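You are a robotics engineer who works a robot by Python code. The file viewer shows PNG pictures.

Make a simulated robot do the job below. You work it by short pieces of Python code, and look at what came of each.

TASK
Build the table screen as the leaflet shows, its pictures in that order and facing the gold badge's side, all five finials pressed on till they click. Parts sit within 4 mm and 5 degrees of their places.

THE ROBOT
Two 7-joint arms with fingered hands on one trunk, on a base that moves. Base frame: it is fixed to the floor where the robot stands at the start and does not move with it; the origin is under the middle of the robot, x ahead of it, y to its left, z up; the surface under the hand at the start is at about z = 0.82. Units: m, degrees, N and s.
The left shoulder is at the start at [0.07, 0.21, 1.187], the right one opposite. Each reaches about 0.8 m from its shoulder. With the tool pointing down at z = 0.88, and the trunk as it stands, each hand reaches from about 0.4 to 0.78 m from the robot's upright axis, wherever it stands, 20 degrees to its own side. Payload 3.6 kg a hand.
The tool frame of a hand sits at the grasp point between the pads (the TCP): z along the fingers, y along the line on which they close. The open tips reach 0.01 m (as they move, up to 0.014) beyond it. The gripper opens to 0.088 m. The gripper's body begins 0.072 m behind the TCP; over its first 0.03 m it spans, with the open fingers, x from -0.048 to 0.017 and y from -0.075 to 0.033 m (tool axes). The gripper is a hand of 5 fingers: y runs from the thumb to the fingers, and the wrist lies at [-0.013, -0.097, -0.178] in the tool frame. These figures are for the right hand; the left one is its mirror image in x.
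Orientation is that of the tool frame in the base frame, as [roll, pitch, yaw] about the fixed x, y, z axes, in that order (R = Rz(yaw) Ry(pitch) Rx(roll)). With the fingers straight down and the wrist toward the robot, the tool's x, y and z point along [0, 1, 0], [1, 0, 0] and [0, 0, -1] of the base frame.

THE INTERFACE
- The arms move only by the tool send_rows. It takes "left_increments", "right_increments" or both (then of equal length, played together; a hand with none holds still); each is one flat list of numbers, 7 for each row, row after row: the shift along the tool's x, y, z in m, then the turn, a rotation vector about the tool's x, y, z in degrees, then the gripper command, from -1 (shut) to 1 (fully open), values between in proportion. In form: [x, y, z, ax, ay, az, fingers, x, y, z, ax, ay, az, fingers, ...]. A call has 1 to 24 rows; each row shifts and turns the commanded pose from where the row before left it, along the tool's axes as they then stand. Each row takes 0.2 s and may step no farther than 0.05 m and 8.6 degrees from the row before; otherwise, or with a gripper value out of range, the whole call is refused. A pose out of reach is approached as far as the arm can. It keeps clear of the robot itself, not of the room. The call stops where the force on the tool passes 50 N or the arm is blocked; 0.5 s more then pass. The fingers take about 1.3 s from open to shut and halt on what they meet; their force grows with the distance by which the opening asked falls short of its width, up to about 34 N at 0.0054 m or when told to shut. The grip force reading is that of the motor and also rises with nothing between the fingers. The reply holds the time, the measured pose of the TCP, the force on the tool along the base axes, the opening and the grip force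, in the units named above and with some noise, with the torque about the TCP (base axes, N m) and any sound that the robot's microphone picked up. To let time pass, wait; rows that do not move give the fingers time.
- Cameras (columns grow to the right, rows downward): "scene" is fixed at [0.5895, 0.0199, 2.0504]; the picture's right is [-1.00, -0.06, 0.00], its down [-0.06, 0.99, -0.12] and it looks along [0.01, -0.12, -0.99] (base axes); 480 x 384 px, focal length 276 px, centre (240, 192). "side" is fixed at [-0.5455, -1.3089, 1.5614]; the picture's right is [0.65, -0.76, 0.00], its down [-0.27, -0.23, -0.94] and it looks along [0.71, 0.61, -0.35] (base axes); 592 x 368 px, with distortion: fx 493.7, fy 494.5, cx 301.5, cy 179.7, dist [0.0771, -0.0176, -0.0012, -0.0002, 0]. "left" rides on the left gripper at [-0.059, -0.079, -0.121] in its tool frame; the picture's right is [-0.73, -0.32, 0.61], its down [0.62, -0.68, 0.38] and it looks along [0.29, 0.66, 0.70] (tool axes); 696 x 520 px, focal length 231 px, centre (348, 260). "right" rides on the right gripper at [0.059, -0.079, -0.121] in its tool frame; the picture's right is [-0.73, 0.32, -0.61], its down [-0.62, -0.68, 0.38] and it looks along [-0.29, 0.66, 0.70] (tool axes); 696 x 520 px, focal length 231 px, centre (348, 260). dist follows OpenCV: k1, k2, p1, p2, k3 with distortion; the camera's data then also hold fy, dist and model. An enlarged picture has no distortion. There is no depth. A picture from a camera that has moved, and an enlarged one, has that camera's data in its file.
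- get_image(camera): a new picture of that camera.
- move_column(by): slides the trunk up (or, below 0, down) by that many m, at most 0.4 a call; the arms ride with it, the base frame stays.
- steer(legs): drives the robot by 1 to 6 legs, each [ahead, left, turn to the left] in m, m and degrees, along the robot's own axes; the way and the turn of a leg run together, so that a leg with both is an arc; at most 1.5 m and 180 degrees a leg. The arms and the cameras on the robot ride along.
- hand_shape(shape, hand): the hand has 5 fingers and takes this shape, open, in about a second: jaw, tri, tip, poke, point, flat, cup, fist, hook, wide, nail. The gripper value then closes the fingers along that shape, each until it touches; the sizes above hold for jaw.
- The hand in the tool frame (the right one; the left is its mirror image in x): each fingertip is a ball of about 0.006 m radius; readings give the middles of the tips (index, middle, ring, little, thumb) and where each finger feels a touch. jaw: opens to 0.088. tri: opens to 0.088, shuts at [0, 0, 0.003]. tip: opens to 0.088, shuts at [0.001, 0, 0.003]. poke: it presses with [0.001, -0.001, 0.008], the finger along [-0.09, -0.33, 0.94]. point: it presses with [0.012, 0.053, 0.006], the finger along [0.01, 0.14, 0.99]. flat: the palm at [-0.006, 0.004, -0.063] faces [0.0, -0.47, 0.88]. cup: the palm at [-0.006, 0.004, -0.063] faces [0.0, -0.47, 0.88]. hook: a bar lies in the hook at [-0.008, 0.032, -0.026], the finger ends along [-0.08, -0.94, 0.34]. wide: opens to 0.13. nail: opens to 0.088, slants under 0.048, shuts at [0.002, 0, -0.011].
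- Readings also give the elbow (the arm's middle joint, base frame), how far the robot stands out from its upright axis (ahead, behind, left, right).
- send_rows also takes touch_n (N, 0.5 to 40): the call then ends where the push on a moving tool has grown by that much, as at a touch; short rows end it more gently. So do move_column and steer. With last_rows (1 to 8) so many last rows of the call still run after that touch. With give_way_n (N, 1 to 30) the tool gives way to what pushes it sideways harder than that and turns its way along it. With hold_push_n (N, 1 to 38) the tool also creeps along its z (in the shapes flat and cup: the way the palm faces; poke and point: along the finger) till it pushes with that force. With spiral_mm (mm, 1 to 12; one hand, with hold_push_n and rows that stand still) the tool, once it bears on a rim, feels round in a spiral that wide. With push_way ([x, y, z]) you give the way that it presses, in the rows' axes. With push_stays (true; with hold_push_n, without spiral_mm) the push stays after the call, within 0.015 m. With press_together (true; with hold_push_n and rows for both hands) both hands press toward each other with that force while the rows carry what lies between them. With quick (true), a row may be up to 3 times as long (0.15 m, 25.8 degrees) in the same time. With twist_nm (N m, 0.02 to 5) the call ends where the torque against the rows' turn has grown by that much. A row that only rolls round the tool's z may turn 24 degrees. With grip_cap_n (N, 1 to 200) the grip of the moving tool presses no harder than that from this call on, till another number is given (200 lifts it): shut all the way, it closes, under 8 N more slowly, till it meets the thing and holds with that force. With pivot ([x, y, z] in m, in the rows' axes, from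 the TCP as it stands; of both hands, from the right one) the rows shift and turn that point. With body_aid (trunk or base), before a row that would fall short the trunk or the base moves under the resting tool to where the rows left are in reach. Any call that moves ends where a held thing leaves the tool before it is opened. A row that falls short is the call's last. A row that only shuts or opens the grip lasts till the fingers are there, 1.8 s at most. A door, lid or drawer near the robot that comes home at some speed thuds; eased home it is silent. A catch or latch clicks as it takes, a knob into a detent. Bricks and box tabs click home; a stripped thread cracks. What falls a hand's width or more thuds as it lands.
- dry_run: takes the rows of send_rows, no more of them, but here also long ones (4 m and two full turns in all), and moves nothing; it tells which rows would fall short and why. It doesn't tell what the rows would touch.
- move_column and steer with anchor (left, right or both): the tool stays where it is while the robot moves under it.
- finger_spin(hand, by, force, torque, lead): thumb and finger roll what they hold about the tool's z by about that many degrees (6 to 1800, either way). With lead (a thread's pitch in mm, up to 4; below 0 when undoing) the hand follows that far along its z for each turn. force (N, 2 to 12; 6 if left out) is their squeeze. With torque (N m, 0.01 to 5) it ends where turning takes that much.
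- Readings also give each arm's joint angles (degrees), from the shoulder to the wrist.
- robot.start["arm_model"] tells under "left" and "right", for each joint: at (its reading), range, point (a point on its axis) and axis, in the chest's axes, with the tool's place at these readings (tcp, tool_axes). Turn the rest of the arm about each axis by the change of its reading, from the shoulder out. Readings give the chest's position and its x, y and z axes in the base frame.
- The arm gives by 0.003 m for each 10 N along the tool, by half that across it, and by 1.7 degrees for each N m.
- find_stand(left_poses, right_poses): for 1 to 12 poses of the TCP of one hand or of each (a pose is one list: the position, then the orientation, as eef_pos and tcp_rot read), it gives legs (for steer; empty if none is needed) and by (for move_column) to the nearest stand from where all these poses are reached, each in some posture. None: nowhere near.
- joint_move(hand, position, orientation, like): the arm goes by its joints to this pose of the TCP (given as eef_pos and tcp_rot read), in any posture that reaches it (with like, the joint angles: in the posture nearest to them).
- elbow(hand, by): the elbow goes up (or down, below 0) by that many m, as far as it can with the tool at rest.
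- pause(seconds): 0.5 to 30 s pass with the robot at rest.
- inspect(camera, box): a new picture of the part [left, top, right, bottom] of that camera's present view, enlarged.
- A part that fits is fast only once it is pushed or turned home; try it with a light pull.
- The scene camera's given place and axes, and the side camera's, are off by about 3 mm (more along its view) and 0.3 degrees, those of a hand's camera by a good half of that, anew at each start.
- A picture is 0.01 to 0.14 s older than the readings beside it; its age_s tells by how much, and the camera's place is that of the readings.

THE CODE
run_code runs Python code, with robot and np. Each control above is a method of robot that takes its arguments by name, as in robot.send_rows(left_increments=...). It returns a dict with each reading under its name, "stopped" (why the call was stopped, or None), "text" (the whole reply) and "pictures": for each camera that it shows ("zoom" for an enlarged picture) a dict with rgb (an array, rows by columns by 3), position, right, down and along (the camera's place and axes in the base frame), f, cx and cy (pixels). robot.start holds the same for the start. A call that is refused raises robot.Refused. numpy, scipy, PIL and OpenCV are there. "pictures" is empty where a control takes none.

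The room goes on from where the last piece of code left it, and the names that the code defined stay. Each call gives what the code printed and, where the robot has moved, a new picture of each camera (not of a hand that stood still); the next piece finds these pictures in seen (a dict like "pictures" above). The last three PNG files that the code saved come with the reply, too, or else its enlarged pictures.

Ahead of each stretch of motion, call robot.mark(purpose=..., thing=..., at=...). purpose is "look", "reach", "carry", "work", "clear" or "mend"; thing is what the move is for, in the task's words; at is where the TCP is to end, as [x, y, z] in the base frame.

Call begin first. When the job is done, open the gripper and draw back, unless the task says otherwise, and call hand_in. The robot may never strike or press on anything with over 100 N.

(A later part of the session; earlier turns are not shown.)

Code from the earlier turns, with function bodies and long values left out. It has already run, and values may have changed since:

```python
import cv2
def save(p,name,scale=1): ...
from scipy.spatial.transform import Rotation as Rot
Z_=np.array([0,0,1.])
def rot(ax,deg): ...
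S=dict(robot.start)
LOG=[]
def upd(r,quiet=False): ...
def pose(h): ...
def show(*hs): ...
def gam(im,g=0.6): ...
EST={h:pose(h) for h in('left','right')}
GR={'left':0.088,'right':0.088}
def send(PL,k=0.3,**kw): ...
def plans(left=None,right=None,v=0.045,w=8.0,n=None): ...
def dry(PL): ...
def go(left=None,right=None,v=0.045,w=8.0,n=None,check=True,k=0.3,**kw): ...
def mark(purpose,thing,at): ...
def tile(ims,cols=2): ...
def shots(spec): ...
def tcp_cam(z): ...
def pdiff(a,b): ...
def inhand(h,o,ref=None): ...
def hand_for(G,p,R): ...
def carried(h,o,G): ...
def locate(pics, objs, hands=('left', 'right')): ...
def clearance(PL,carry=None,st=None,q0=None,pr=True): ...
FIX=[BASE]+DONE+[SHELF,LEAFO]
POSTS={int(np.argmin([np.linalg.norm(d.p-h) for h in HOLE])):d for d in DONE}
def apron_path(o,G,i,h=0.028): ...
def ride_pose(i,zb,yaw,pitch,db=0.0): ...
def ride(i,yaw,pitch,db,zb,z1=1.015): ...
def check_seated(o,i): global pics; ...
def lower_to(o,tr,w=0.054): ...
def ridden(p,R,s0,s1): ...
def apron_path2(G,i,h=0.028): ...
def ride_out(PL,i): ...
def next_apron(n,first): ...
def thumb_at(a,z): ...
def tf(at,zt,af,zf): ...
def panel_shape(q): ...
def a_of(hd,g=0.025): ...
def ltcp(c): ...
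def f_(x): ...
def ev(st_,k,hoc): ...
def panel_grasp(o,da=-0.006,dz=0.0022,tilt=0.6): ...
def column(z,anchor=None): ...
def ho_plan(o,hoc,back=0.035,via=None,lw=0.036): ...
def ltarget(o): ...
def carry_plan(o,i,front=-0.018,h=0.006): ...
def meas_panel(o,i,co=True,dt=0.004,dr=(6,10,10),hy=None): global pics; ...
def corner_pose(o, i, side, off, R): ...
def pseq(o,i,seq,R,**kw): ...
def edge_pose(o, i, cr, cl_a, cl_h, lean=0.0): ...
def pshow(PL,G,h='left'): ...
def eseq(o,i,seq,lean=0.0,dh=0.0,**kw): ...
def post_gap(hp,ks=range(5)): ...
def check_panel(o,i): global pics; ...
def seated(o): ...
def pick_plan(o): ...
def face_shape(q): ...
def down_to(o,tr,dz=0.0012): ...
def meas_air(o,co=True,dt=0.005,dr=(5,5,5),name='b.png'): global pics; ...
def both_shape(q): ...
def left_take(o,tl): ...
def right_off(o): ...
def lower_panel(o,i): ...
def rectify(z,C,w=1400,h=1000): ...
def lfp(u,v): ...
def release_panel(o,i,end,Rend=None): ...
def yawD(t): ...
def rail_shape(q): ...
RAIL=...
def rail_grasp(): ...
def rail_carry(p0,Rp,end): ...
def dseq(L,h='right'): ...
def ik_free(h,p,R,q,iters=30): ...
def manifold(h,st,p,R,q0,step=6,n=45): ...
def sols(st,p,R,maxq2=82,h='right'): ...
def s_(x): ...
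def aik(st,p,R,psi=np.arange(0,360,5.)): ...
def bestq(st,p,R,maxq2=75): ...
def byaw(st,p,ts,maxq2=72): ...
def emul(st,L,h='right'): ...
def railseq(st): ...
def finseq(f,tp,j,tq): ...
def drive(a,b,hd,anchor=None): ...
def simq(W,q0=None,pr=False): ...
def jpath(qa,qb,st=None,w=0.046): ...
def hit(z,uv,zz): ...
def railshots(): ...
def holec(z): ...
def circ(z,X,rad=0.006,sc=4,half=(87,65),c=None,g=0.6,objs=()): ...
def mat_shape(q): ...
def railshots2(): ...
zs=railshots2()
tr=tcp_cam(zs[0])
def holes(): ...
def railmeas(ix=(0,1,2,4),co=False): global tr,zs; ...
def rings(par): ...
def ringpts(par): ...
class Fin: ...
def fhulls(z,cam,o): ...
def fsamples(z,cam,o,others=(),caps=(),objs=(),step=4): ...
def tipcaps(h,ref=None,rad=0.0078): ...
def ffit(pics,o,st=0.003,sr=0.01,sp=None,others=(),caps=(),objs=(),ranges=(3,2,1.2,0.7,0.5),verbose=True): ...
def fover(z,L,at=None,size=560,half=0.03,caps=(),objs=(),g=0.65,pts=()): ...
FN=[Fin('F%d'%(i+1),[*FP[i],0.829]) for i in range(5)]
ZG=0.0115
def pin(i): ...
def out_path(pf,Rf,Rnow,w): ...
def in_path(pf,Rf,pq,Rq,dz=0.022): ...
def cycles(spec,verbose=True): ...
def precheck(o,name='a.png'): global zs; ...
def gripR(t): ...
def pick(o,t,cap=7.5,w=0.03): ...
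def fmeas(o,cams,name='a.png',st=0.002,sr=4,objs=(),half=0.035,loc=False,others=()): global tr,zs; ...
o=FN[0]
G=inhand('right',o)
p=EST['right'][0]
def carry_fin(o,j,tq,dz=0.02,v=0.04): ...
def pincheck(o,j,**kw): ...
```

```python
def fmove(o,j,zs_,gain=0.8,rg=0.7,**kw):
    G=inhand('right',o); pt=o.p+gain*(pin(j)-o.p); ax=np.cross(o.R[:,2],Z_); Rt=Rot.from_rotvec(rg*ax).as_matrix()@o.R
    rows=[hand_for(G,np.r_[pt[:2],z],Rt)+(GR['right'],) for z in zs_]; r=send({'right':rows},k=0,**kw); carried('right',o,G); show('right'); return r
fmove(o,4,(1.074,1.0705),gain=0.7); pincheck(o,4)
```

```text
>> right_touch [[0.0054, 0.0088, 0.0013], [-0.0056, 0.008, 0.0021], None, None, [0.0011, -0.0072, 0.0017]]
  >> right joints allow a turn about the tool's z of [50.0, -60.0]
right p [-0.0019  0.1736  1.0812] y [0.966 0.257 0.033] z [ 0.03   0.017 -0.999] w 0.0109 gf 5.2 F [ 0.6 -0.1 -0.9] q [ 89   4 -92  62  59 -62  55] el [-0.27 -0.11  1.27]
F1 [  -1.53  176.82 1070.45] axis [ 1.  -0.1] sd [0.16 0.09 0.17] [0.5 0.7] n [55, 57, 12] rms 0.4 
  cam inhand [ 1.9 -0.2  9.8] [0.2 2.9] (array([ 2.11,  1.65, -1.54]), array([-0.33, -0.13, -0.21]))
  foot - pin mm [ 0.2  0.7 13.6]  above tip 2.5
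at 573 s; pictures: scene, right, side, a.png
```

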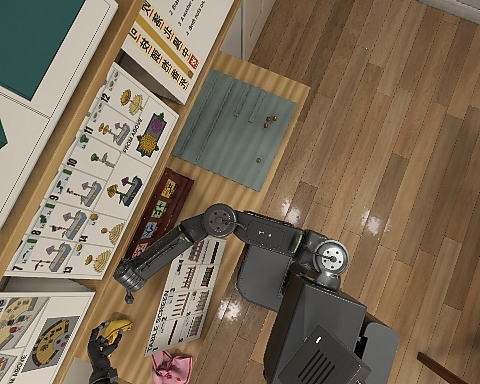

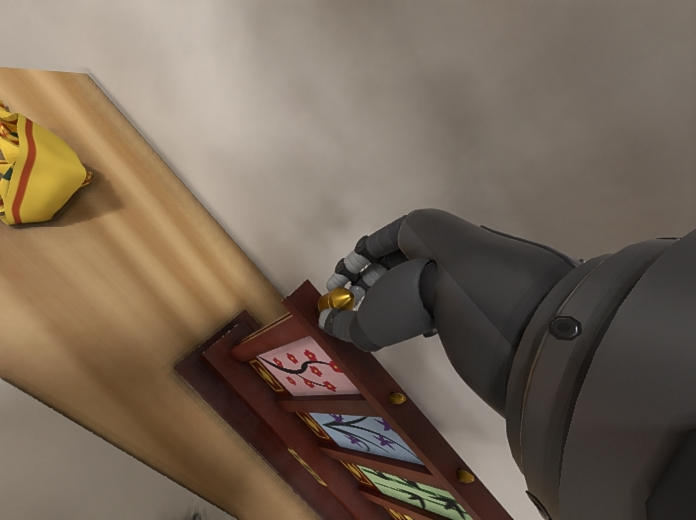

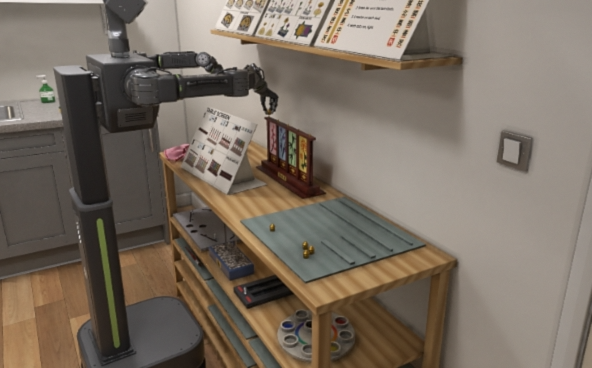

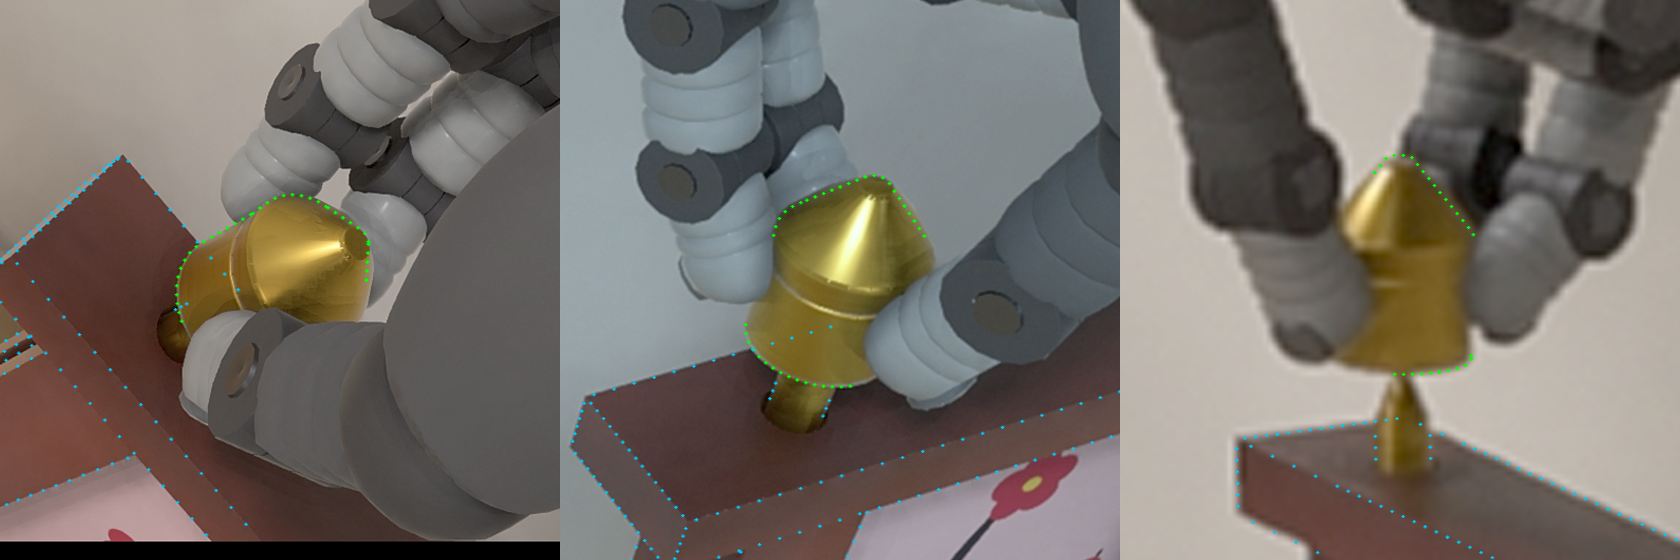

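```python
r=fmove(o,4,(1.068,1.0655,1.063,1.061,1.059,1.0575,1.056),gain=0.6,rg=0.0,touch_n=3.0); pincheck(o,4)
```

```text
STOPPED: stopped in row 7 (right hand): the force on the tool changed by as much as was asked; the commanded pose now lies on the row's line, as far along as the tool got
  >> right_touch [[0.0046, 0.0087, 0.0017], [-0.0051, 0.0081, 0.0053], None, None, [0.0, -0.0073, 0.0018]]
  >> right joints allow a turn about the tool's z of [50.0, -60.0]
  >> heard snap
  >> stopped in row 7 (right hand) the force on the tool changed by as much as was asked; the commanded pose now lies on the row's line, as far along as the tool got
right p [-0.0029  0.1728  1.068 ] y [0.966 0.257 0.033] z [ 0.03   0.017 -0.999] w 0.0109 gf 7.8 F [0.3 1.  0.4] q [ 87   4 -92  62  58 -61  55] el [-0.27 -0.11  1.26]
F1 [  -1.19  175.78 1057.68] axis [-1.6  0.3] sd [0.18 0.1  0.19] [0.6 0.8] n [40, 51, 14] rms 0.41 
  cam inhand [1.3 0.6 9. ] [1.2 0.5] (array([ 1.21,  1.42, -1.39]), array([ 0.  , -0.1 , -0.17]))
  foot - pin mm [ 0.5 -0.4  0.8]  above tip -10.3
at 575 s; pictures: scene, right, side, a.png
```

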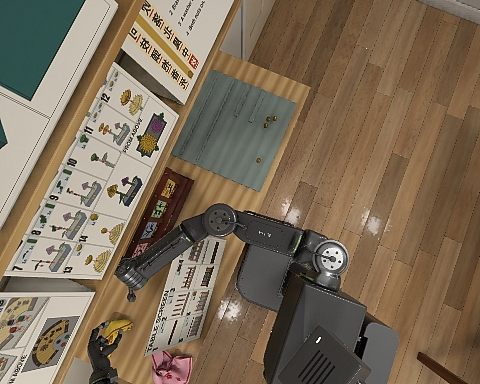

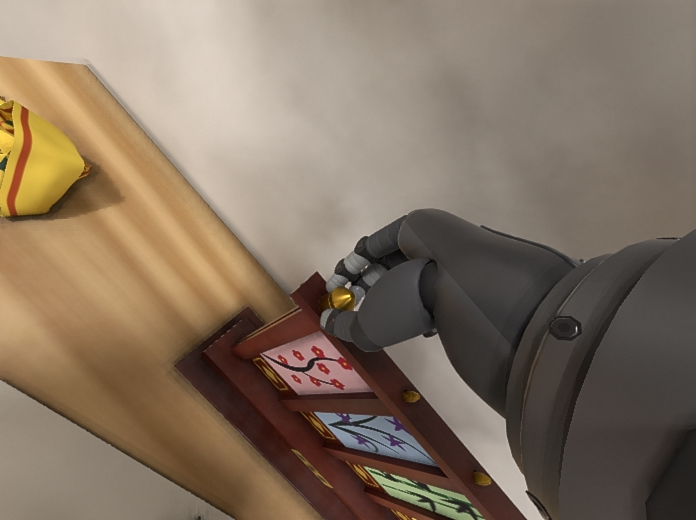

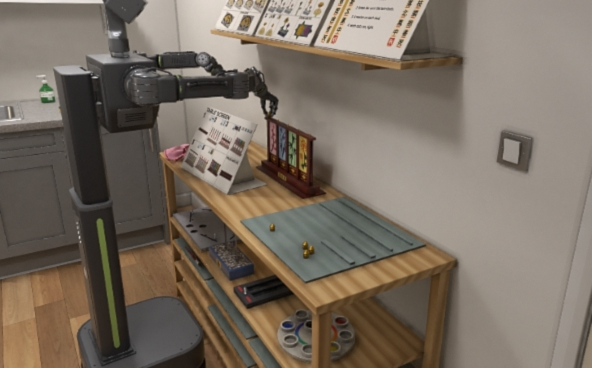

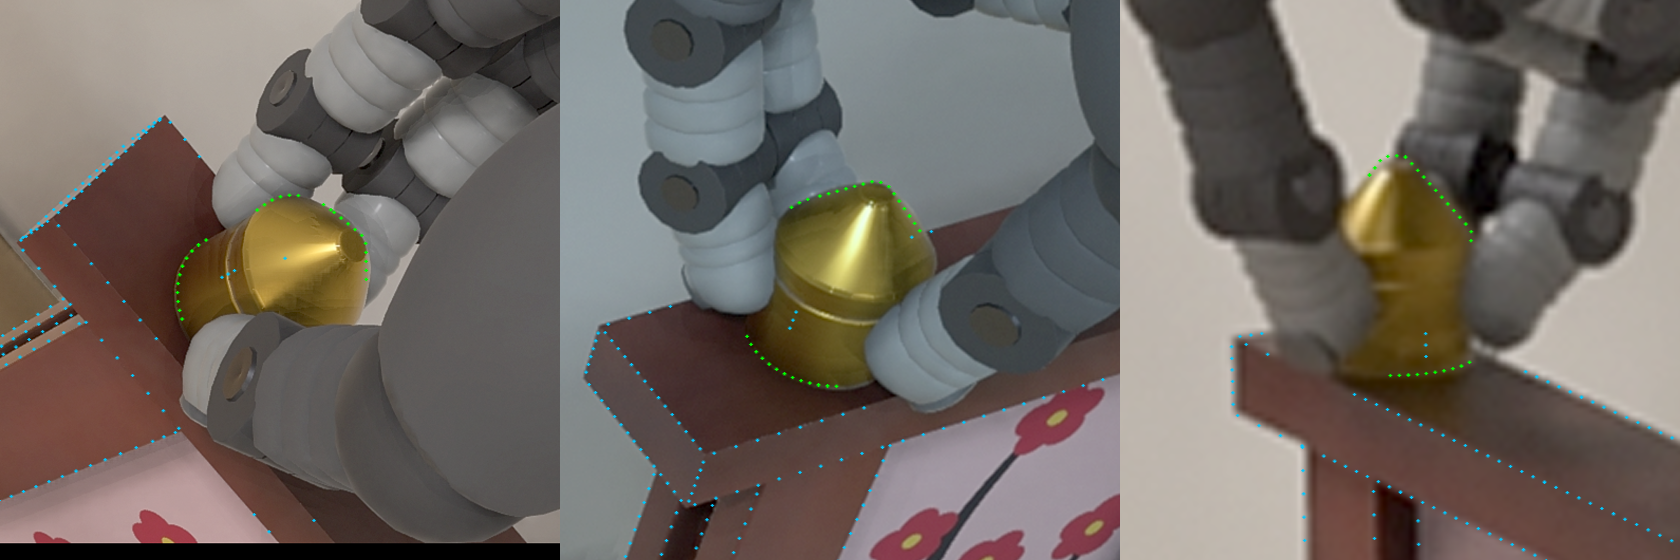

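```python
def pull(o,j,d=0.003):
    p,R=EST['right']; mark('work','finial',p+[0,0,d])
    za=shots([('side',pin(j),6),('left',pin(j),6)])
    r=send({'right':[(p+[0,0,d*0.5],R,0.0),(p+[0,0,d],R,0.0),(p+[0,0,d],R,0.0),(p+[0,0,d],R,0.0)]},k=0,touch_n=3.0); show('right')
    zb=shots([('side',pin(j),6),('left',pin(j),6)]); 
    save(tile([fover(z,[o],half=0.03,objs=[RAIL,POSTS[j]],at=pin(j)) for z in (za[0],zb[0],za[1],zb[1])]),'a.png'); return p
p_home=pull(o,4)
```

```text
>> left_mean force [0.18, 0.07, 0.09]
  >> right_mean force [0.51, 0.12, -1.98]
  >> right_touch [[0.0045, 0.0084, 0.0016], [-0.0052, 0.007, 0.0044], None, None, [-0.0003, -0.0081, 0.0013]]
  >> right joints allow a turn about the tool's z of [50.0, -60.0]
right p [-0.0033  0.1736  1.0697] y [0.966 0.257 0.033] z [ 0.03   0.015 -0.999] w 0.0104 gf 5.3 F [ 0.6  0.1 -2.2] q [ 88   4 -92  62  58 -61  55] el [-0.27 -0.11  1.26]
at 576 s; pictures: scene, side, a.png
```

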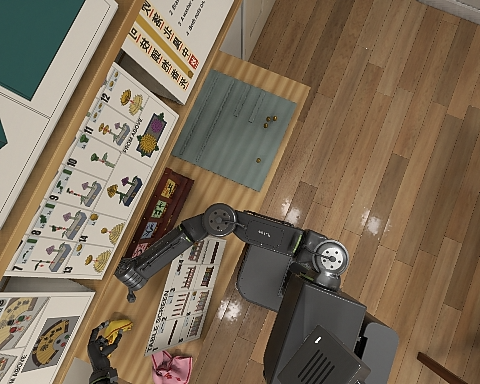

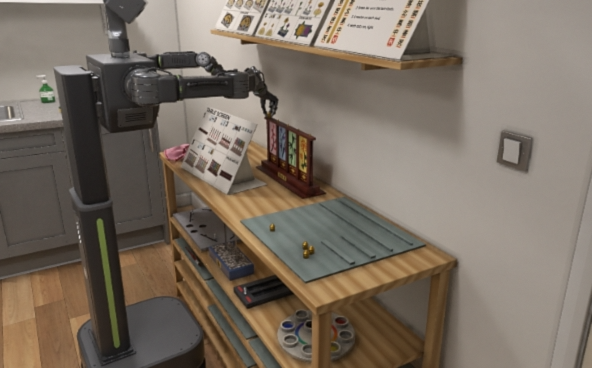

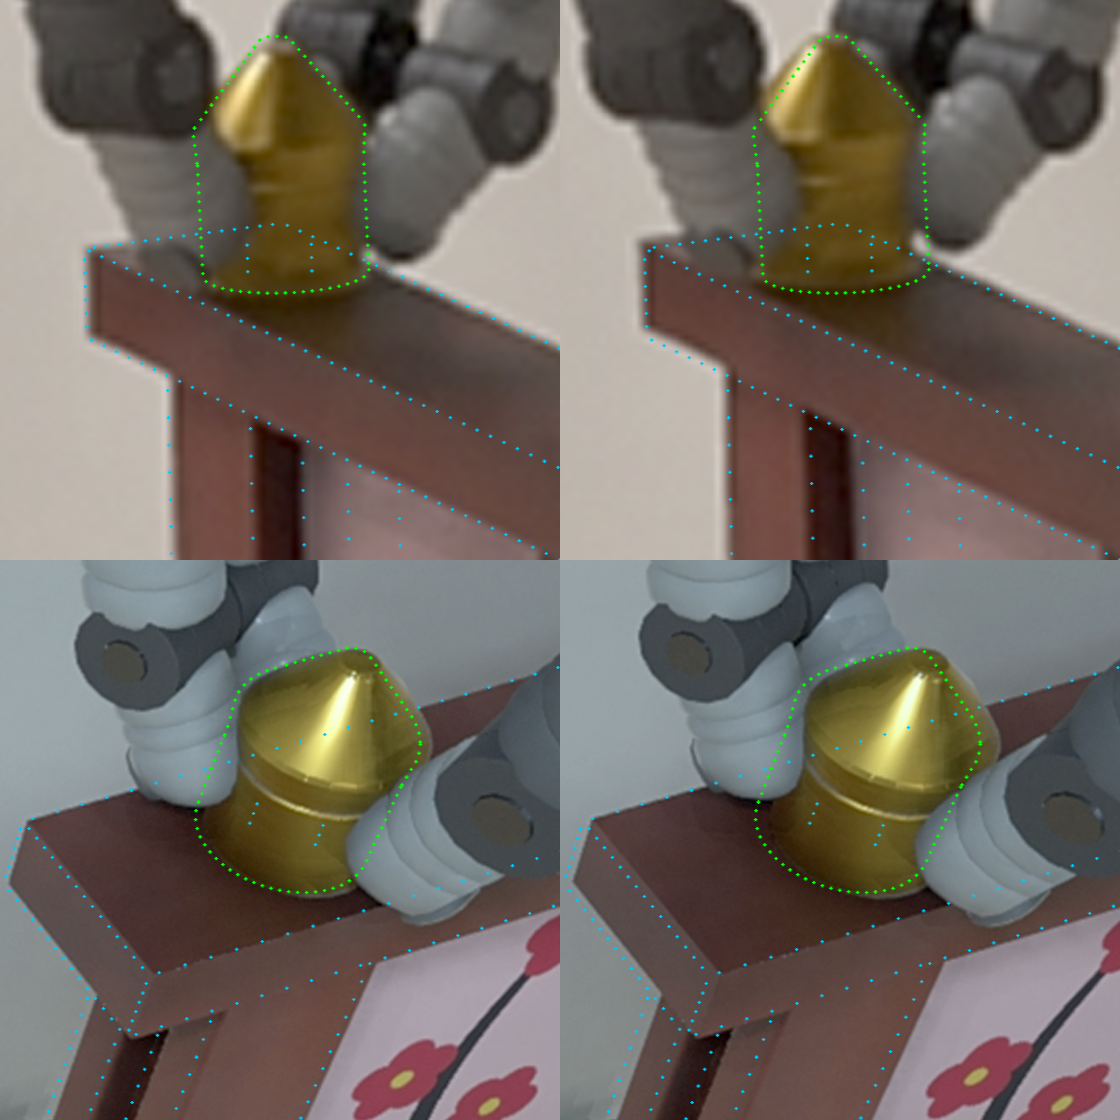

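```python
def release(p_home,w=0.03):
    R=EST['right'][1]; mark('work','finial',p_home); r=send({'right':[(p_home+[0,0,0.001],R,0.0),(p_home-[0,0,0.0012],R,0.0),(p_home-[0,0,0.0012],R,0.0)]},k=0)
    mark('clear','finial',p_home+[0,0,0.035]); send({'right':[(EST['right'][0],R,w)]},k=0)
def reach(k,tp,j,tq,w=0.03):
    pf=FN[k].p+[0,0,ZG]; Rf=gripR(tp); W=out_path(pf,Rf,EST['right'][1],w); PL=plans(right=W); t=dry(PL); print(t); res,_=clearance(PL); assert t.startswith('every') and res['Rleaf'][0]>0.02 and res['Rshelf'][0]>0.015
    mark('reach','finial',pf); send(PL); show('right')
    pq=pin(j)+[0,0,ZG]; Wn=[(pf,Rf)]+in_path(pf,Rf,pq,gripR(tq))+[(pq,gripR(tq))]; PL,Q=simq(Wn); print(dry(PL)[:300])
release(p_home); o.p=pin(4); o.R=np.eye(3)
reach(1,-15,3,15); precheck(FN[1])
zz=shots([('side',pin(4),6),('left',pin(4),6)]); save(tile([fover(z,[o],half=0.03,objs=[RAIL,POSTS[4]],at=pin(4)) for z in zz]),'b.png')
```

```text
>> right_touch [[0.0047, 0.0084, 0.0021], [-0.0051, 0.0067, 0.0045], None, None, [-0.0008, -0.0063, 0.0021]]
  >> right joints allow a turn about the tool's z of [50.0, -60.0]
  >> left_mean force [0.03, -0.08, 0.21]
  >> right_mean force [0.07, 0.04, 0.43]
  >> right joints allow a turn about the tool's z of [50.0, -60.0]
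every row is in reach
n 19 {'Ljm': (31, 18), 'Rjm': (18, 2), 'Rpost': (15, 0), 'Rtable': (39, 18), 'Rshelf': (44, 2)} {'right': [36, 96, -88, 108, 3, -23, 102]}
  >> right joints allow a turn about the tool's z of [130.0, -20.0]
right p [-0.2836 -0.411   0.8783] y [ 0.966 -0.259  0.028] z [ 0.028 -0.002 -1.   ] w 0.0306 gf 0.0 F [-0.4 -0.6  0.8] q [  66   98 -115  109   10  -24   91] el [-0.58 -0.44  1.27]
n 19 err 0.0 minmargin 15 J 6 maxq2 96 maxstep 11 [ 89  18 -95  73  61 -58  53] [-0.28 -0.18  1.27]
every row is in reach
cam [-282.36 -410.04  829.  ] axis [ 0. -0.] sd [0.07 0.07 0.05] [0. 0.] n [74] rms 0.2 
F2 [-283.5 -411.6  829. ] axis [-0. -0.] sd [0.19 0.31 0.05] [0. 0.] n [46] rms 0.33 
axis in hand (EST) [-0.3 -1.8 50.8] (array([-0.26,  0.41, -1.54]), array([0.28, 0.22, 0.  ])) cam [ 0.3 -1.3 46.5]
at 584 s; pictures: scene, right, side, a.png, b.png
```

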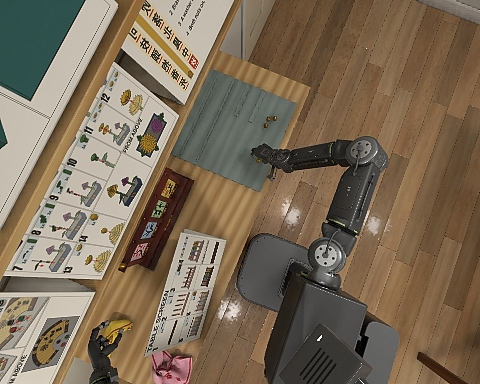

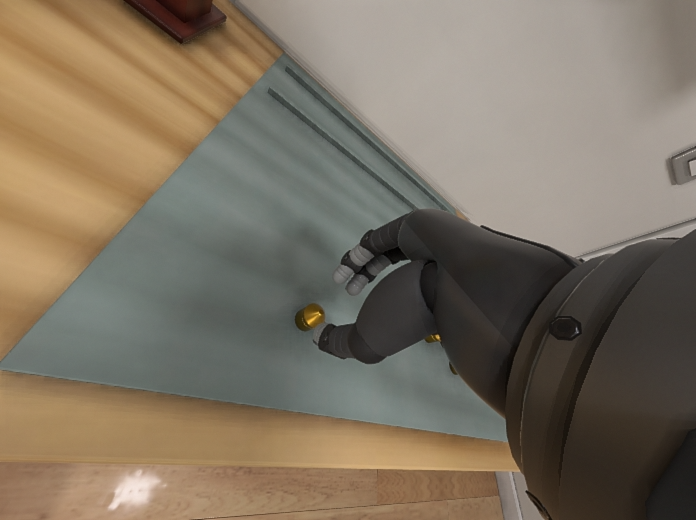

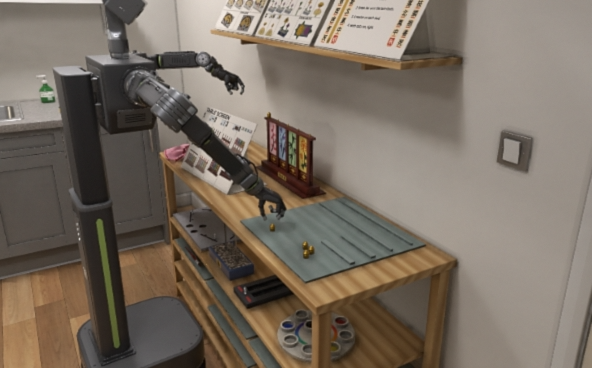

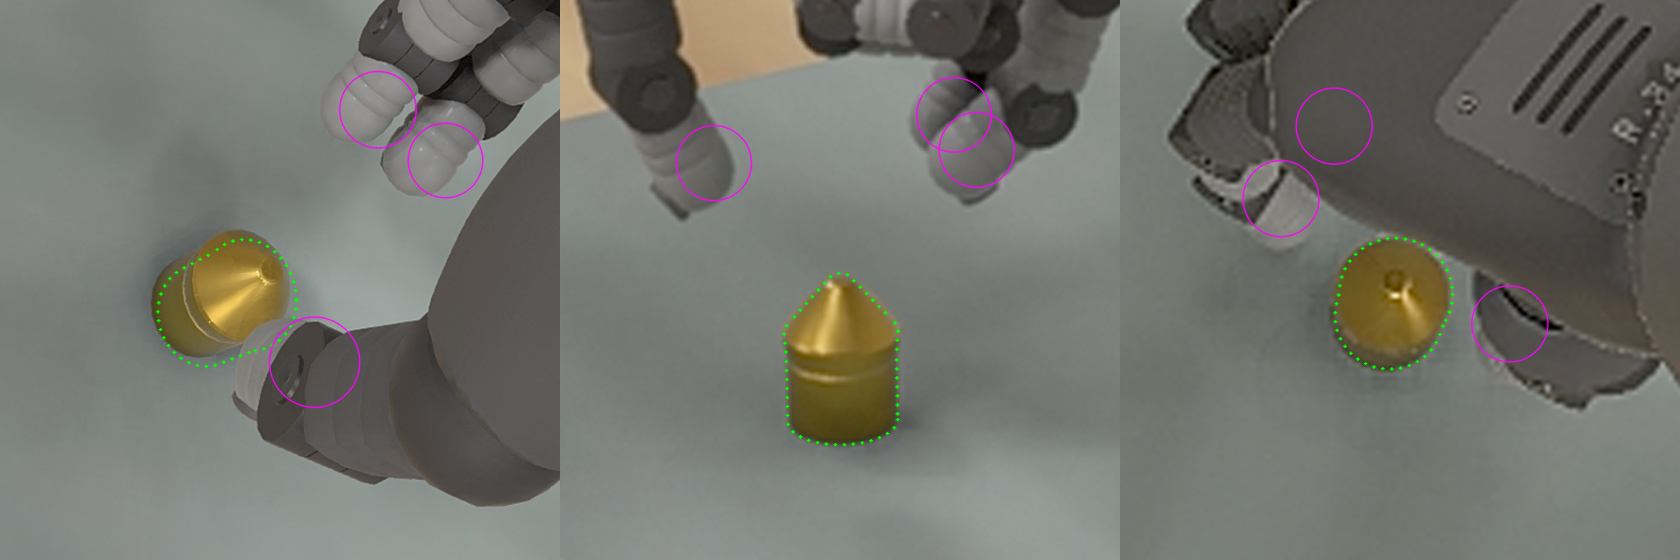

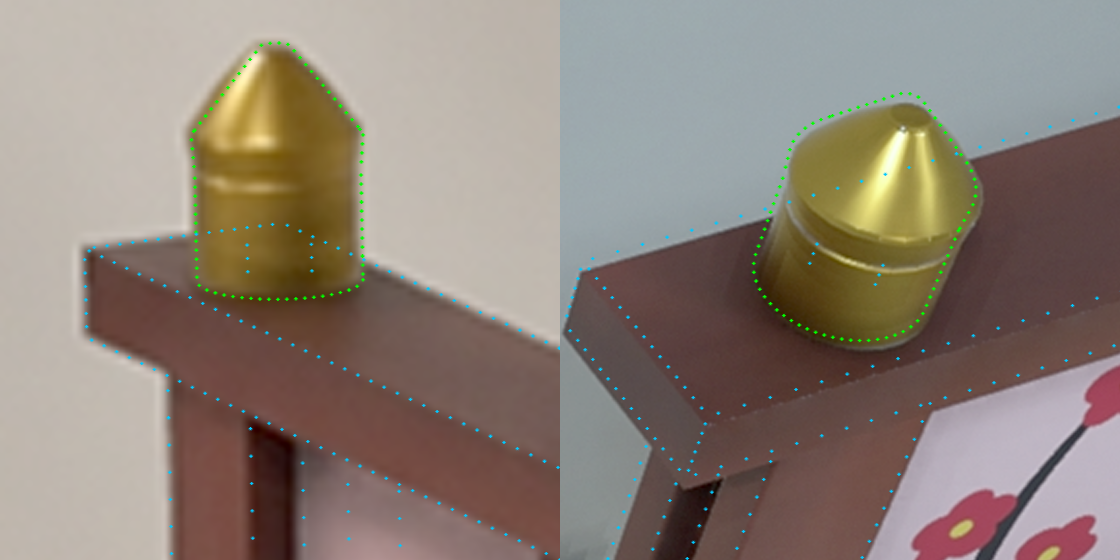

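```python
def descend(o,t,corr=(0,0,0),w=0.03):
    Rf=gripR(t); pf=o.p+[0,0,ZG]+np.array(corr); mark('reach','finial',pf)
    PL=plans(right=[(pf+[0,0,0.02],Rf,w),(pf,Rf,w)],v=0.014); t_=dry(PL); assert t_.startswith('every'),t_
    send(PL,k=0); show('right')
    zs=shots([('right',o.p+[0,0,0.01],5),('side',o.p+[0,0,0.01],6),('scene',o.p,6)]); X=o.p+[0,0,ZG]+np.array(S['right_fingertips'])[[0,1,4]]@Rf.T
    print('measured - wanted',((pose('right')[0]-o.p-[0,0,ZG])*1000).round(1),'cam',((tcp_cam(zs[0])[0]-o.p-[0,0,ZG])*1000).round(1))
    save(tile([fover(z,FN,o.p+[0,0,0.012],half=0.035,pts=[(x,0.006) for x in X]) for z in zs],3),'a.png')
o=FN[1]; descend(o,-15,(0.0005,0,0.002))
```

```text
>> right joints allow a turn about the tool's z of [130.0, -20.0]
right p [-0.2846 -0.4103  0.842 ] y [ 0.966 -0.255  0.031] z [ 0.03 -0.01 -1.  ] w 0.0306 gf 0.1 F [-0.4 -0.1 -0.7] q [  66   92 -121  104   -6  -24  109] el [-0.55 -0.44  1.25]
measured - wanted [-1.1  1.3  1.5] cam [ 1.7  0.1 -0.5]
at 585 s; pictures: scene, right, side, a.png
```

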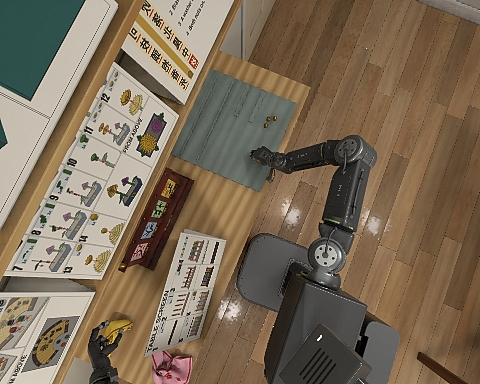

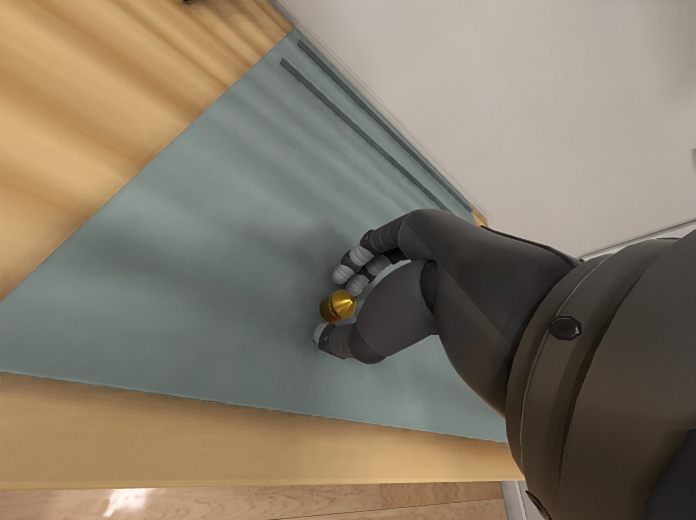

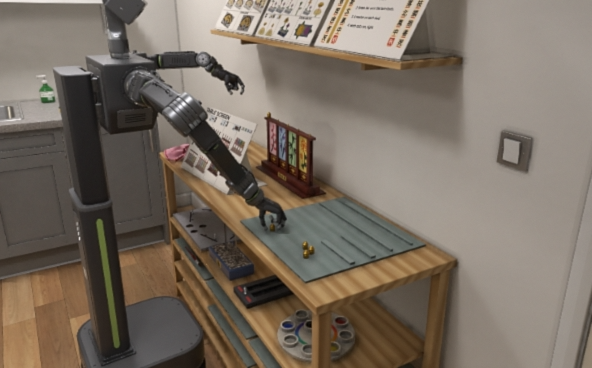

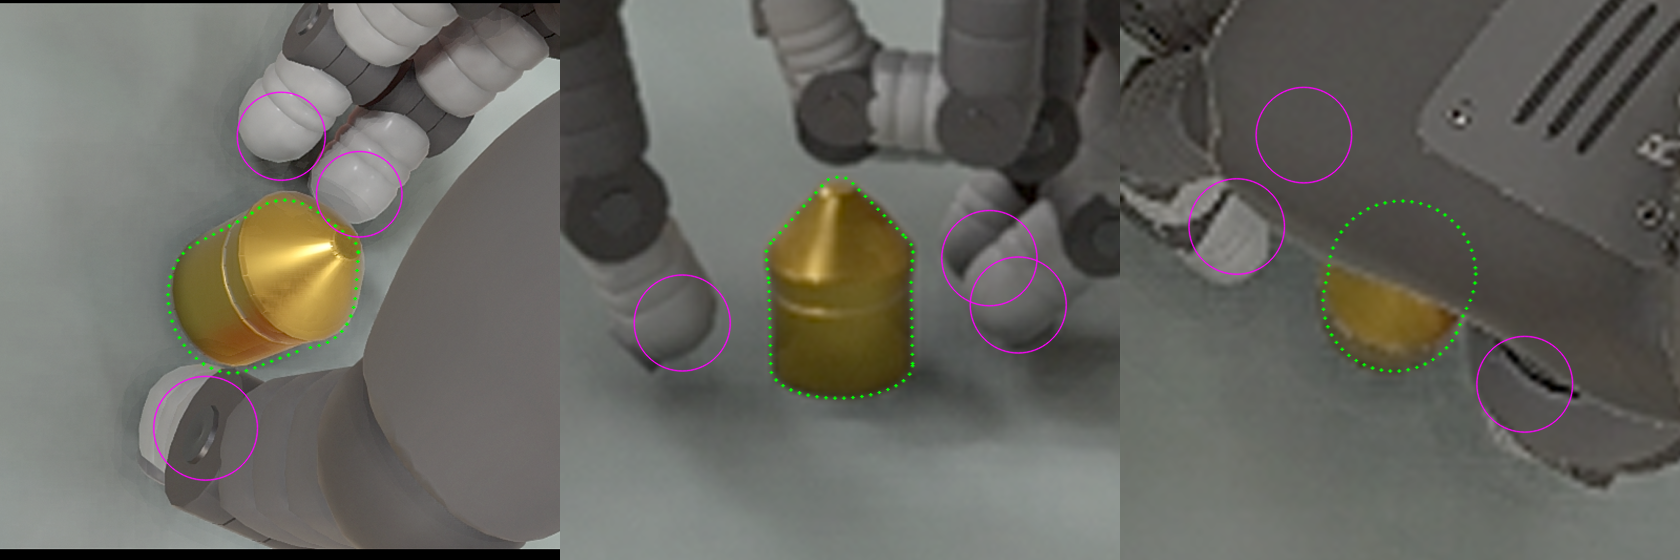

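```python
def grab_lift(o,j):
    p,R=EST['right']; send({'right':[(p,R,0.0)]},k=0,grip_cap_n=7.5); t=LOG[-1].get('right_touch'); show('right')
    assert t and t[0] and t[1] and t[4], t
    G=inhand('right',o); mark('carry','finial',pin(j)+[0,0,ZG]); go(right=[(p+[0.001,0.001,0.02],None,0.0),(p+[0.004,0.003,0.04],None,0.0)],v=0.02); carried('right',o,G); show('right'); print(S['right_fingertips'])
    fmeas(o,[('right',5),('side',6)])
grab_lift(o,3)
```

```text
>> left_mean force [0.02, 0.13, 0.01]
  >> right_mean force [0.23, -0.06, 0.21]
  >> right_touch [[0.0043, 0.0038, 0.0023], None, None, None, [-0.0005, -0.0104, 0.0003]]
  >> right joints allow a turn about the tool's z of [130.0, -20.0]
right p [-0.2845 -0.4102  0.842 ] y [ 0.966 -0.255  0.031] z [ 0.03 -0.01 -1.  ] w 0.012 gf 4.6 F [ 0.4  0.3 -0.2] q [  66   92 -121  104   -6  -24  109] el [-0.55 -0.44  1.25]
Traceback (most recent call last):
  File "code285", line 6, in <module>
    grab_lift(o,3)
    ~~~~~~~~~^^^^^
  File "code285", line 3, in grab_lift
    assert t and t[0] and t[1] and t[4], t
           ^^^^^^^^^^^^^^^^^^^^^^^^^^^^
AssertionError: [[0.0043, 0.0038, 0.0023], None, None, None, [-0.0005, -0.0104, 0.0003]]
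at 587 s; pictures: scene, right, side
```

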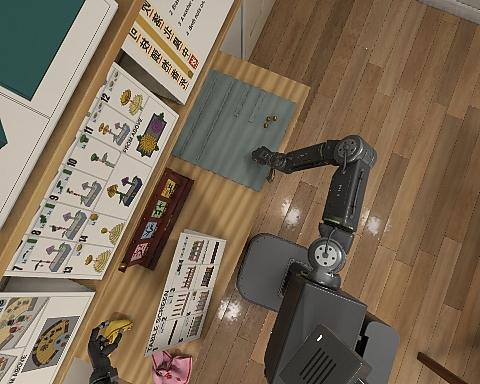

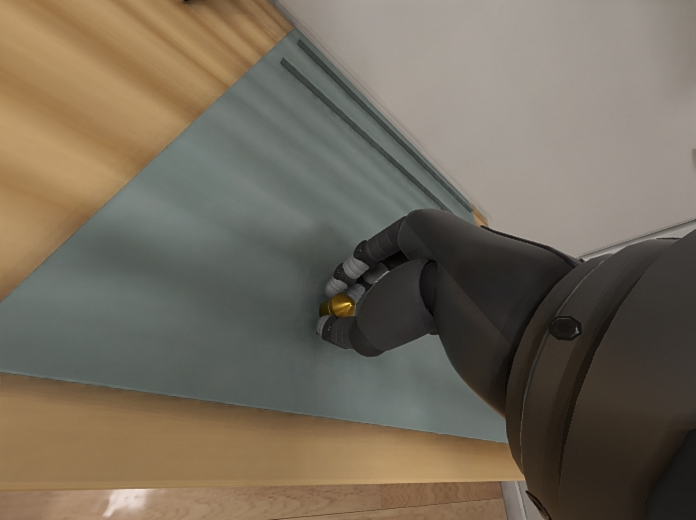

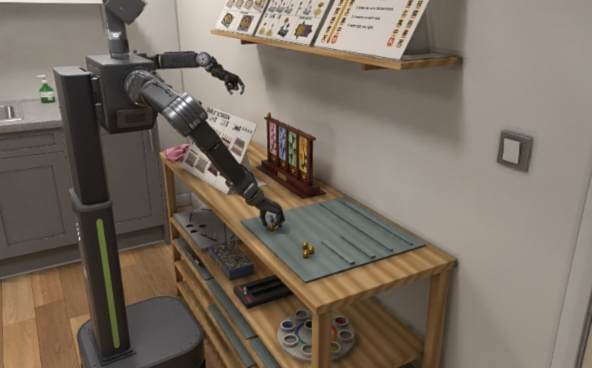

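```python
upd(robot.pause(seconds=0.6)); show('right'); print(S['right_fingertips'])
fmeas(o,[('right',5),('side',6),('scene',6)],sr=6)
```

```text
>> left_mean force [-0.01, -0.04, -0.01]
  >> right_mean force [0.0, 0.08, 0.25]
  >> right_touch [[0.0045, 0.0037, 0.0011], [-0.0065, 0.0068, 0.0015], None, None, [-0.0012, -0.0098, 0.0021]]
right p [-0.2845 -0.4102  0.8419] y [ 0.966 -0.255  0.031] z [ 0.03 -0.01 -1.  ] w 0.0113 gf 5.7 F [ 0.8 -0.2 -0.3] q [  66   92 -121  104   -6  -24  109] el [-0.55 -0.44  1.25]
[[0.0064, 0.0082, 0.0026], [-0.0078, 0.0119, 0.0027], [-0.0207, -0.0056, -0.0497], [-0.0293, -0.0072, -0.0551], [-0.0002, -0.0136, 0.0018]]
F2 [-283.89 -411.92  830.11] axis [-1.1 -1.4] sd [0.15 0.14 0.2 ] [0.6 0.9] n [42, 22, 5] rms 0.42 
  cam inhand [-1.  -2.4  9.6] [-1.7  1.2] (array([ 1.39,  0.13, -2.69]), array([-0.03,  0.03, -0.07]))
at 587 s; pictures: scene, side, a.png
```

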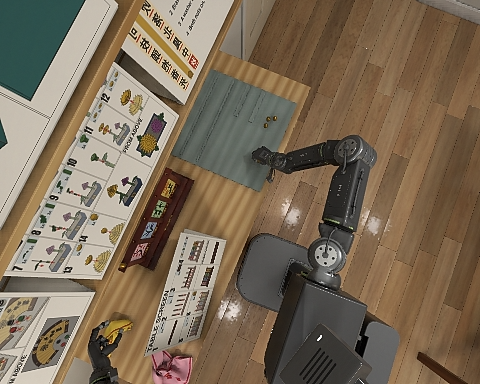

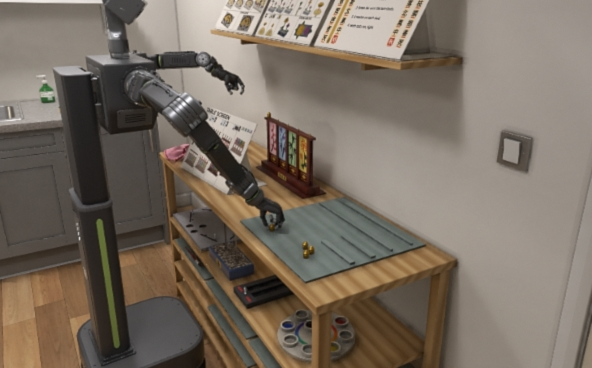

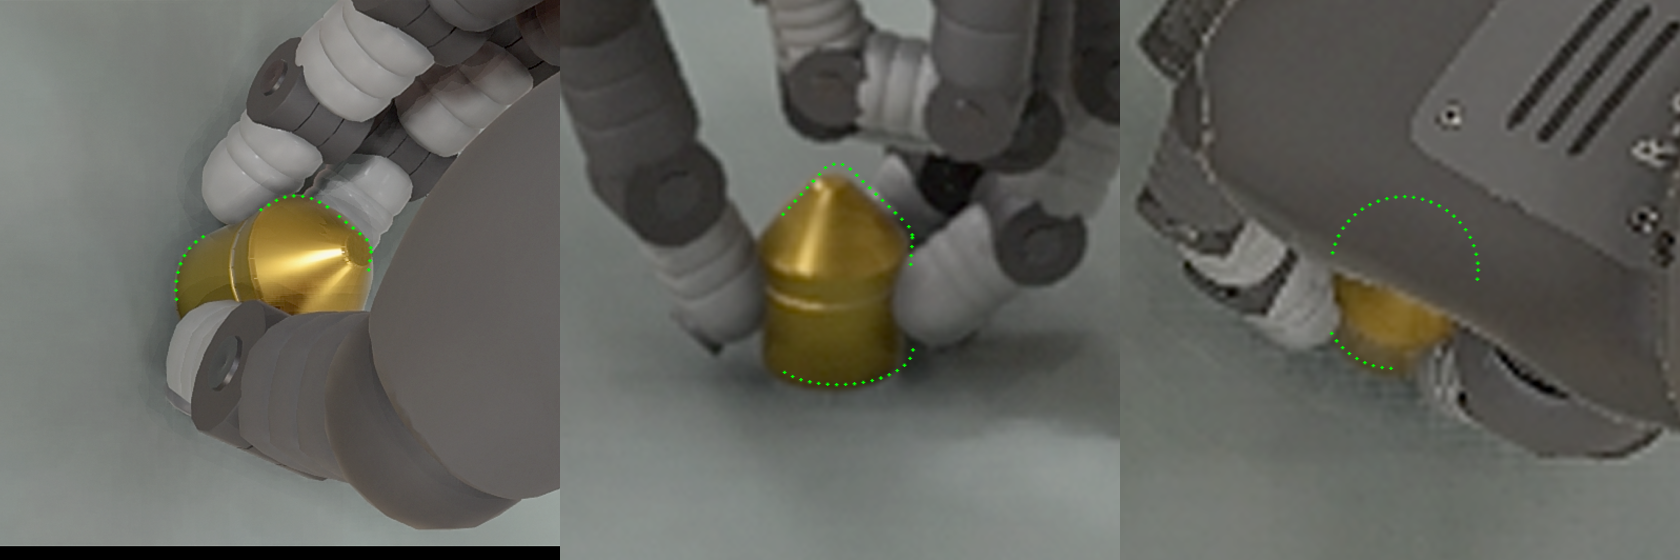

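```python
def lift(o,j):
    p,R=EST['right']; G=inhand('right',o); mark('carry','finial',pin(j)+[0,0,ZG]); go(right=[(p+[0.001,0.001,0.02],None,0.0),(p+[0.004,0.003,0.04],None,0.0)],v=0.02); carried('right',o,G); show('right'); print(S['right_fingertips'])
    fmeas(o,[('right',5),('side',6)])
lift(o,3)
```

```text
>> right_touch [[0.0049, 0.0042, 0.0031], [-0.0068, 0.0072, 0.0017], None, None, [-0.0013, -0.009, 0.0017]]
  >> right joints allow a turn about the tool's z of [130.0, -20.0]
right p [-0.2788 -0.4073  0.8804] y [ 0.966 -0.255  0.031] z [ 0.03 -0.01 -1.  ] w 0.0096 gf 7.8 F [-0.1 -0.   0. ] q [  66   98 -114  110   10  -25   91] el [-0.58 -0.44  1.27]
[[0.0073, 0.0074, 0.0026], [-0.0078, 0.0119, 0.0027], [-0.0215, -0.0041, -0.0557], [-0.0314, -0.0038, -0.0591], [0.0, -0.0132, 0.0017]]
F2 [-279.6  -408.26  868.84] axis [-0.1 -1.9] sd [0.18 0.14 0.17] [0.7 1.1] n [31, 27] rms 0.4 
  cam inhand [-1.9 -1.5 10.7] [-1.9  2.2] (array([ 0.93,  1.5 , -2.24]), array([ 0.06,  0.11, -0.11]))
at 589 s; pictures: scene, right, side, a.png
```

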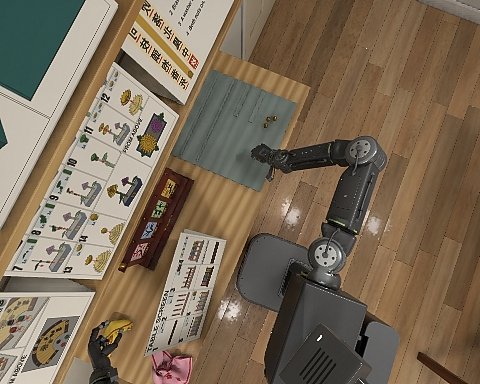

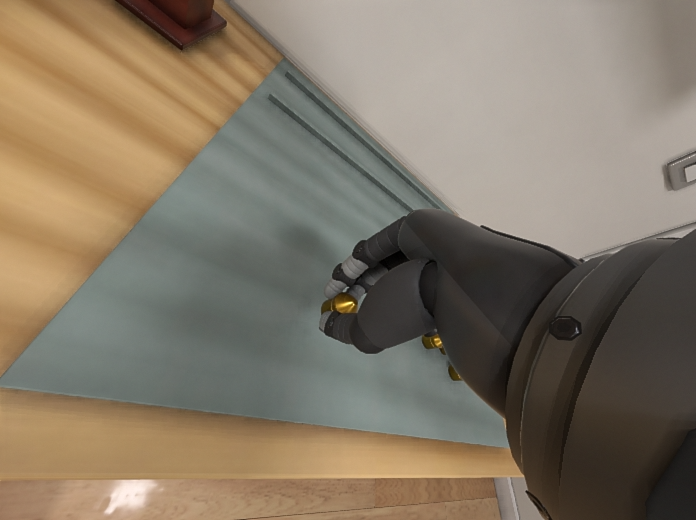

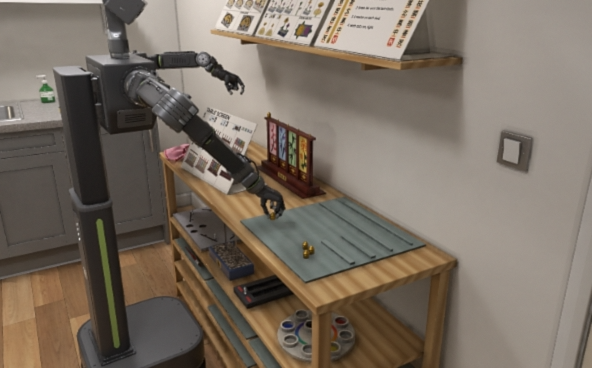

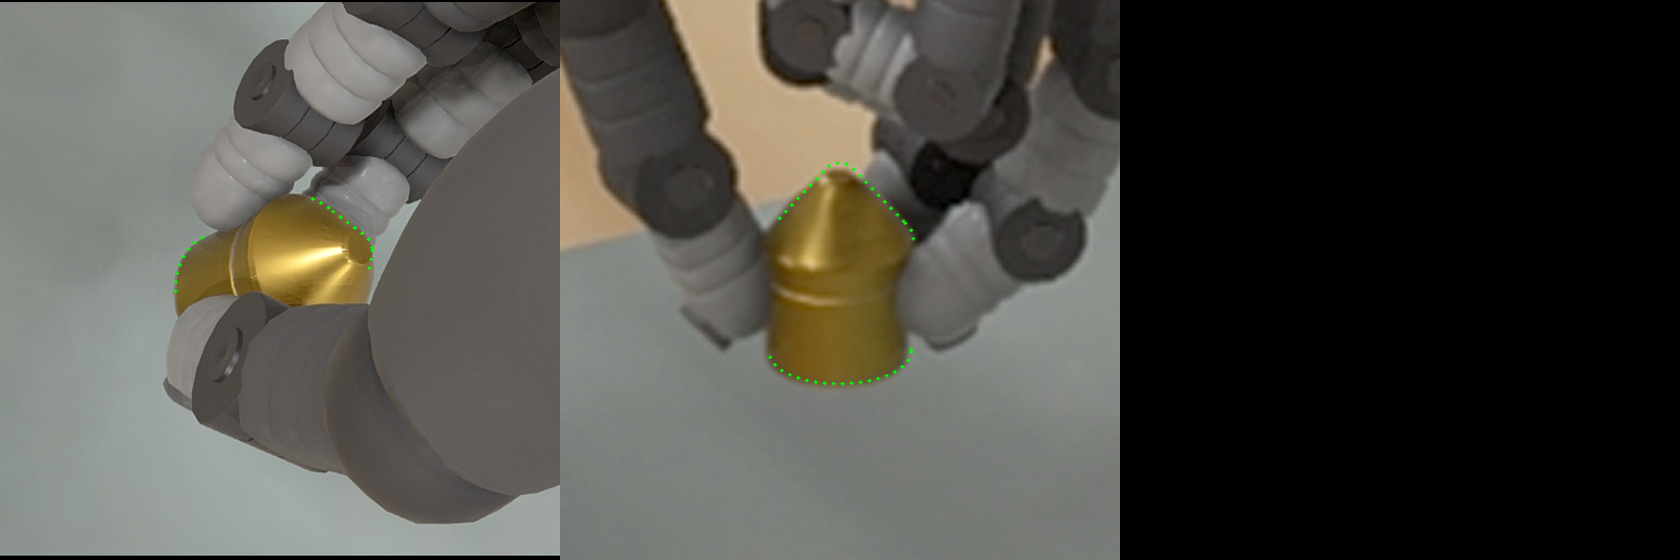

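```python
def drift(sec=1.0):
    bx_=[282,260,398,347]; z1=robot.inspect(camera='right',box=bx_)['pictures']['zoom']; upd(robot.pause(seconds=sec)); z2=robot.inspect(camera='right',box=bx_)['pictures']['zoom']
    def gold(z):
        a=z['rgb'].astype(float); m=(a[...,0]>1.8*a[...,2]+8)&(a[...,1]>1.4*a[...,2]+4); n,lab,st,ce=cv2.connectedComponentsWithStats(m.astype(np.uint8)); k=1+st[1:,4].argmax(); return st[k],ce[k].round(1)
    print(gold(z1),gold(z2),'px/mm',round(z1['f']/157,1)); print(S['right_fingertips'],S['right_finger_force'])
    save(tile([gam(z1['rgb']),gam(z2['rgb']),(np.clip(128+2*(z2['rgb'].astype(int)-z1['rgb']),0,255)).astype(np.uint8)],3),'a.png')
drift(1.0)
```

```text
>> left_mean force [-0.16, -0.2, -0.17]
  >> right_mean force [-0.13, 0.05, -0.32]
  >> right_touch [[0.0055, 0.0036, 0.0032], [-0.0067, 0.0078, 0.0013], None, None, [-0.0008, -0.0094, 0.0024]]
(array([  234,   193,   221,   135, 18932], dtype=int32), array([353.3, 264.2])) (array([  235,   193,   218,   132, 18692], dtype=int32), array([354.1, 263.4])) px/mm 8.8
[[0.0073, 0.0074, 0.0026], [-0.0071, 0.0111, 0.0036], [-0.0215, -0.0041, -0.0557], [-0.0314, -0.0038, -0.0591], [0.0, -0.0132, 0.0017]] 7.4
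at 590 s; pictures: scene, side
```

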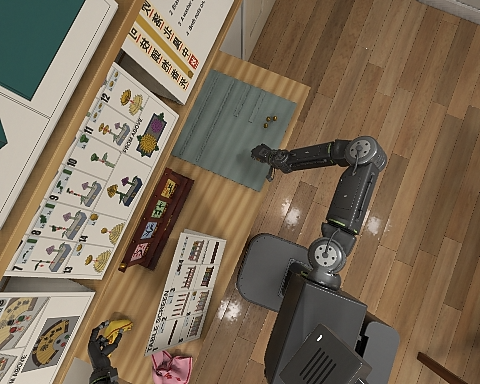

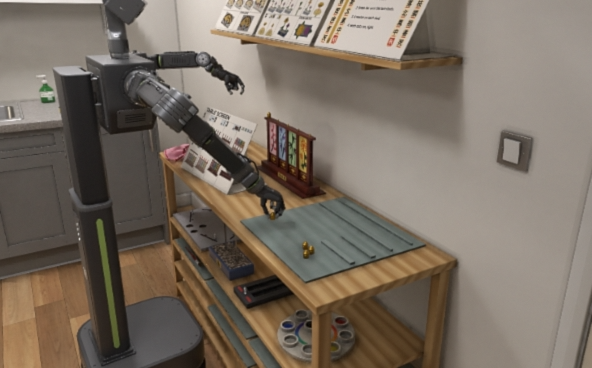

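```python
def carry_fin(o,j,tq,dz=0.019,v=0.04,bias=(-0.001,-0.001,0)):
    G=inhand('right',o); Rf=EST['right'][1]; Rq=gripR(tq); ax=np.cross((Rq@G[1])[:,2],Z_); Rq=Rot.from_rotvec(0.6*ax).as_matrix()@Rq; pq=pin(j)-Rq@G[0]+bias
    W=in_path(EST['right'][0],Rf,pq,Rq,dz)[1:]; PL=plans(right=W,v=v); t=dry({'right':PL['right']+[(pq-[0,0,0.006],Rq,0.0)]}); print(t); res,_=clearance(PL)
    assert t.startswith('every') and res['Rleaf'][0]>0.02 and res['Rpost'][0]>0.004 and res['Rshelf'][0]>0.015
    mark('carry','finial',pq); r=send(PL); carried('right',o,G); show('right')
carry_fin(o,3,15); pincheck(o,3,others=[FN[0]])
```

```text
every row is in reach
n 18 {'Ljm': (30, 17), 'Rjm': (16, 10), 'Rpost': (9, 17), 'Rshelf': (42, 15)} {'right': [92, 18, -96, 74, 63, -60, 53]}
  >> right_touch [[0.0032, 0.0055, 0.0017], [-0.007, 0.0078, 0.0017], None, None, [-0.0012, -0.0083, 0.0019]]
  >> right joints allow a turn about the tool's z of [70.0, -80.0]
right p [-0.0021  0.0872  1.0902] y [0.965 0.259 0.04 ] z [ 0.042 -0.003 -0.999] w 0.0102 gf 7.3 F [-0.   0.1 -1.6] q [ 91  19 -92  76  60 -62  53] el [-0.28 -0.19  1.27]
F2 [  -0.93   85.45 1078.83] axis [-2.   1.9] sd [0.18 0.14 0.14] [0.8 0.9] n [22, 49, 19] rms 0.43 
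  cam inhand [-2.4 -1.3  9.5] [1.6 1. ] (array([ 1.46,  0.69, -0.98]), array([ 0.3 , -0.2 , -0.07]))
  foot - pin mm [ 0.7 -2.5 21.9]  above tip 10.8
at 595 s; pictures: scene, right, side, a.png
```

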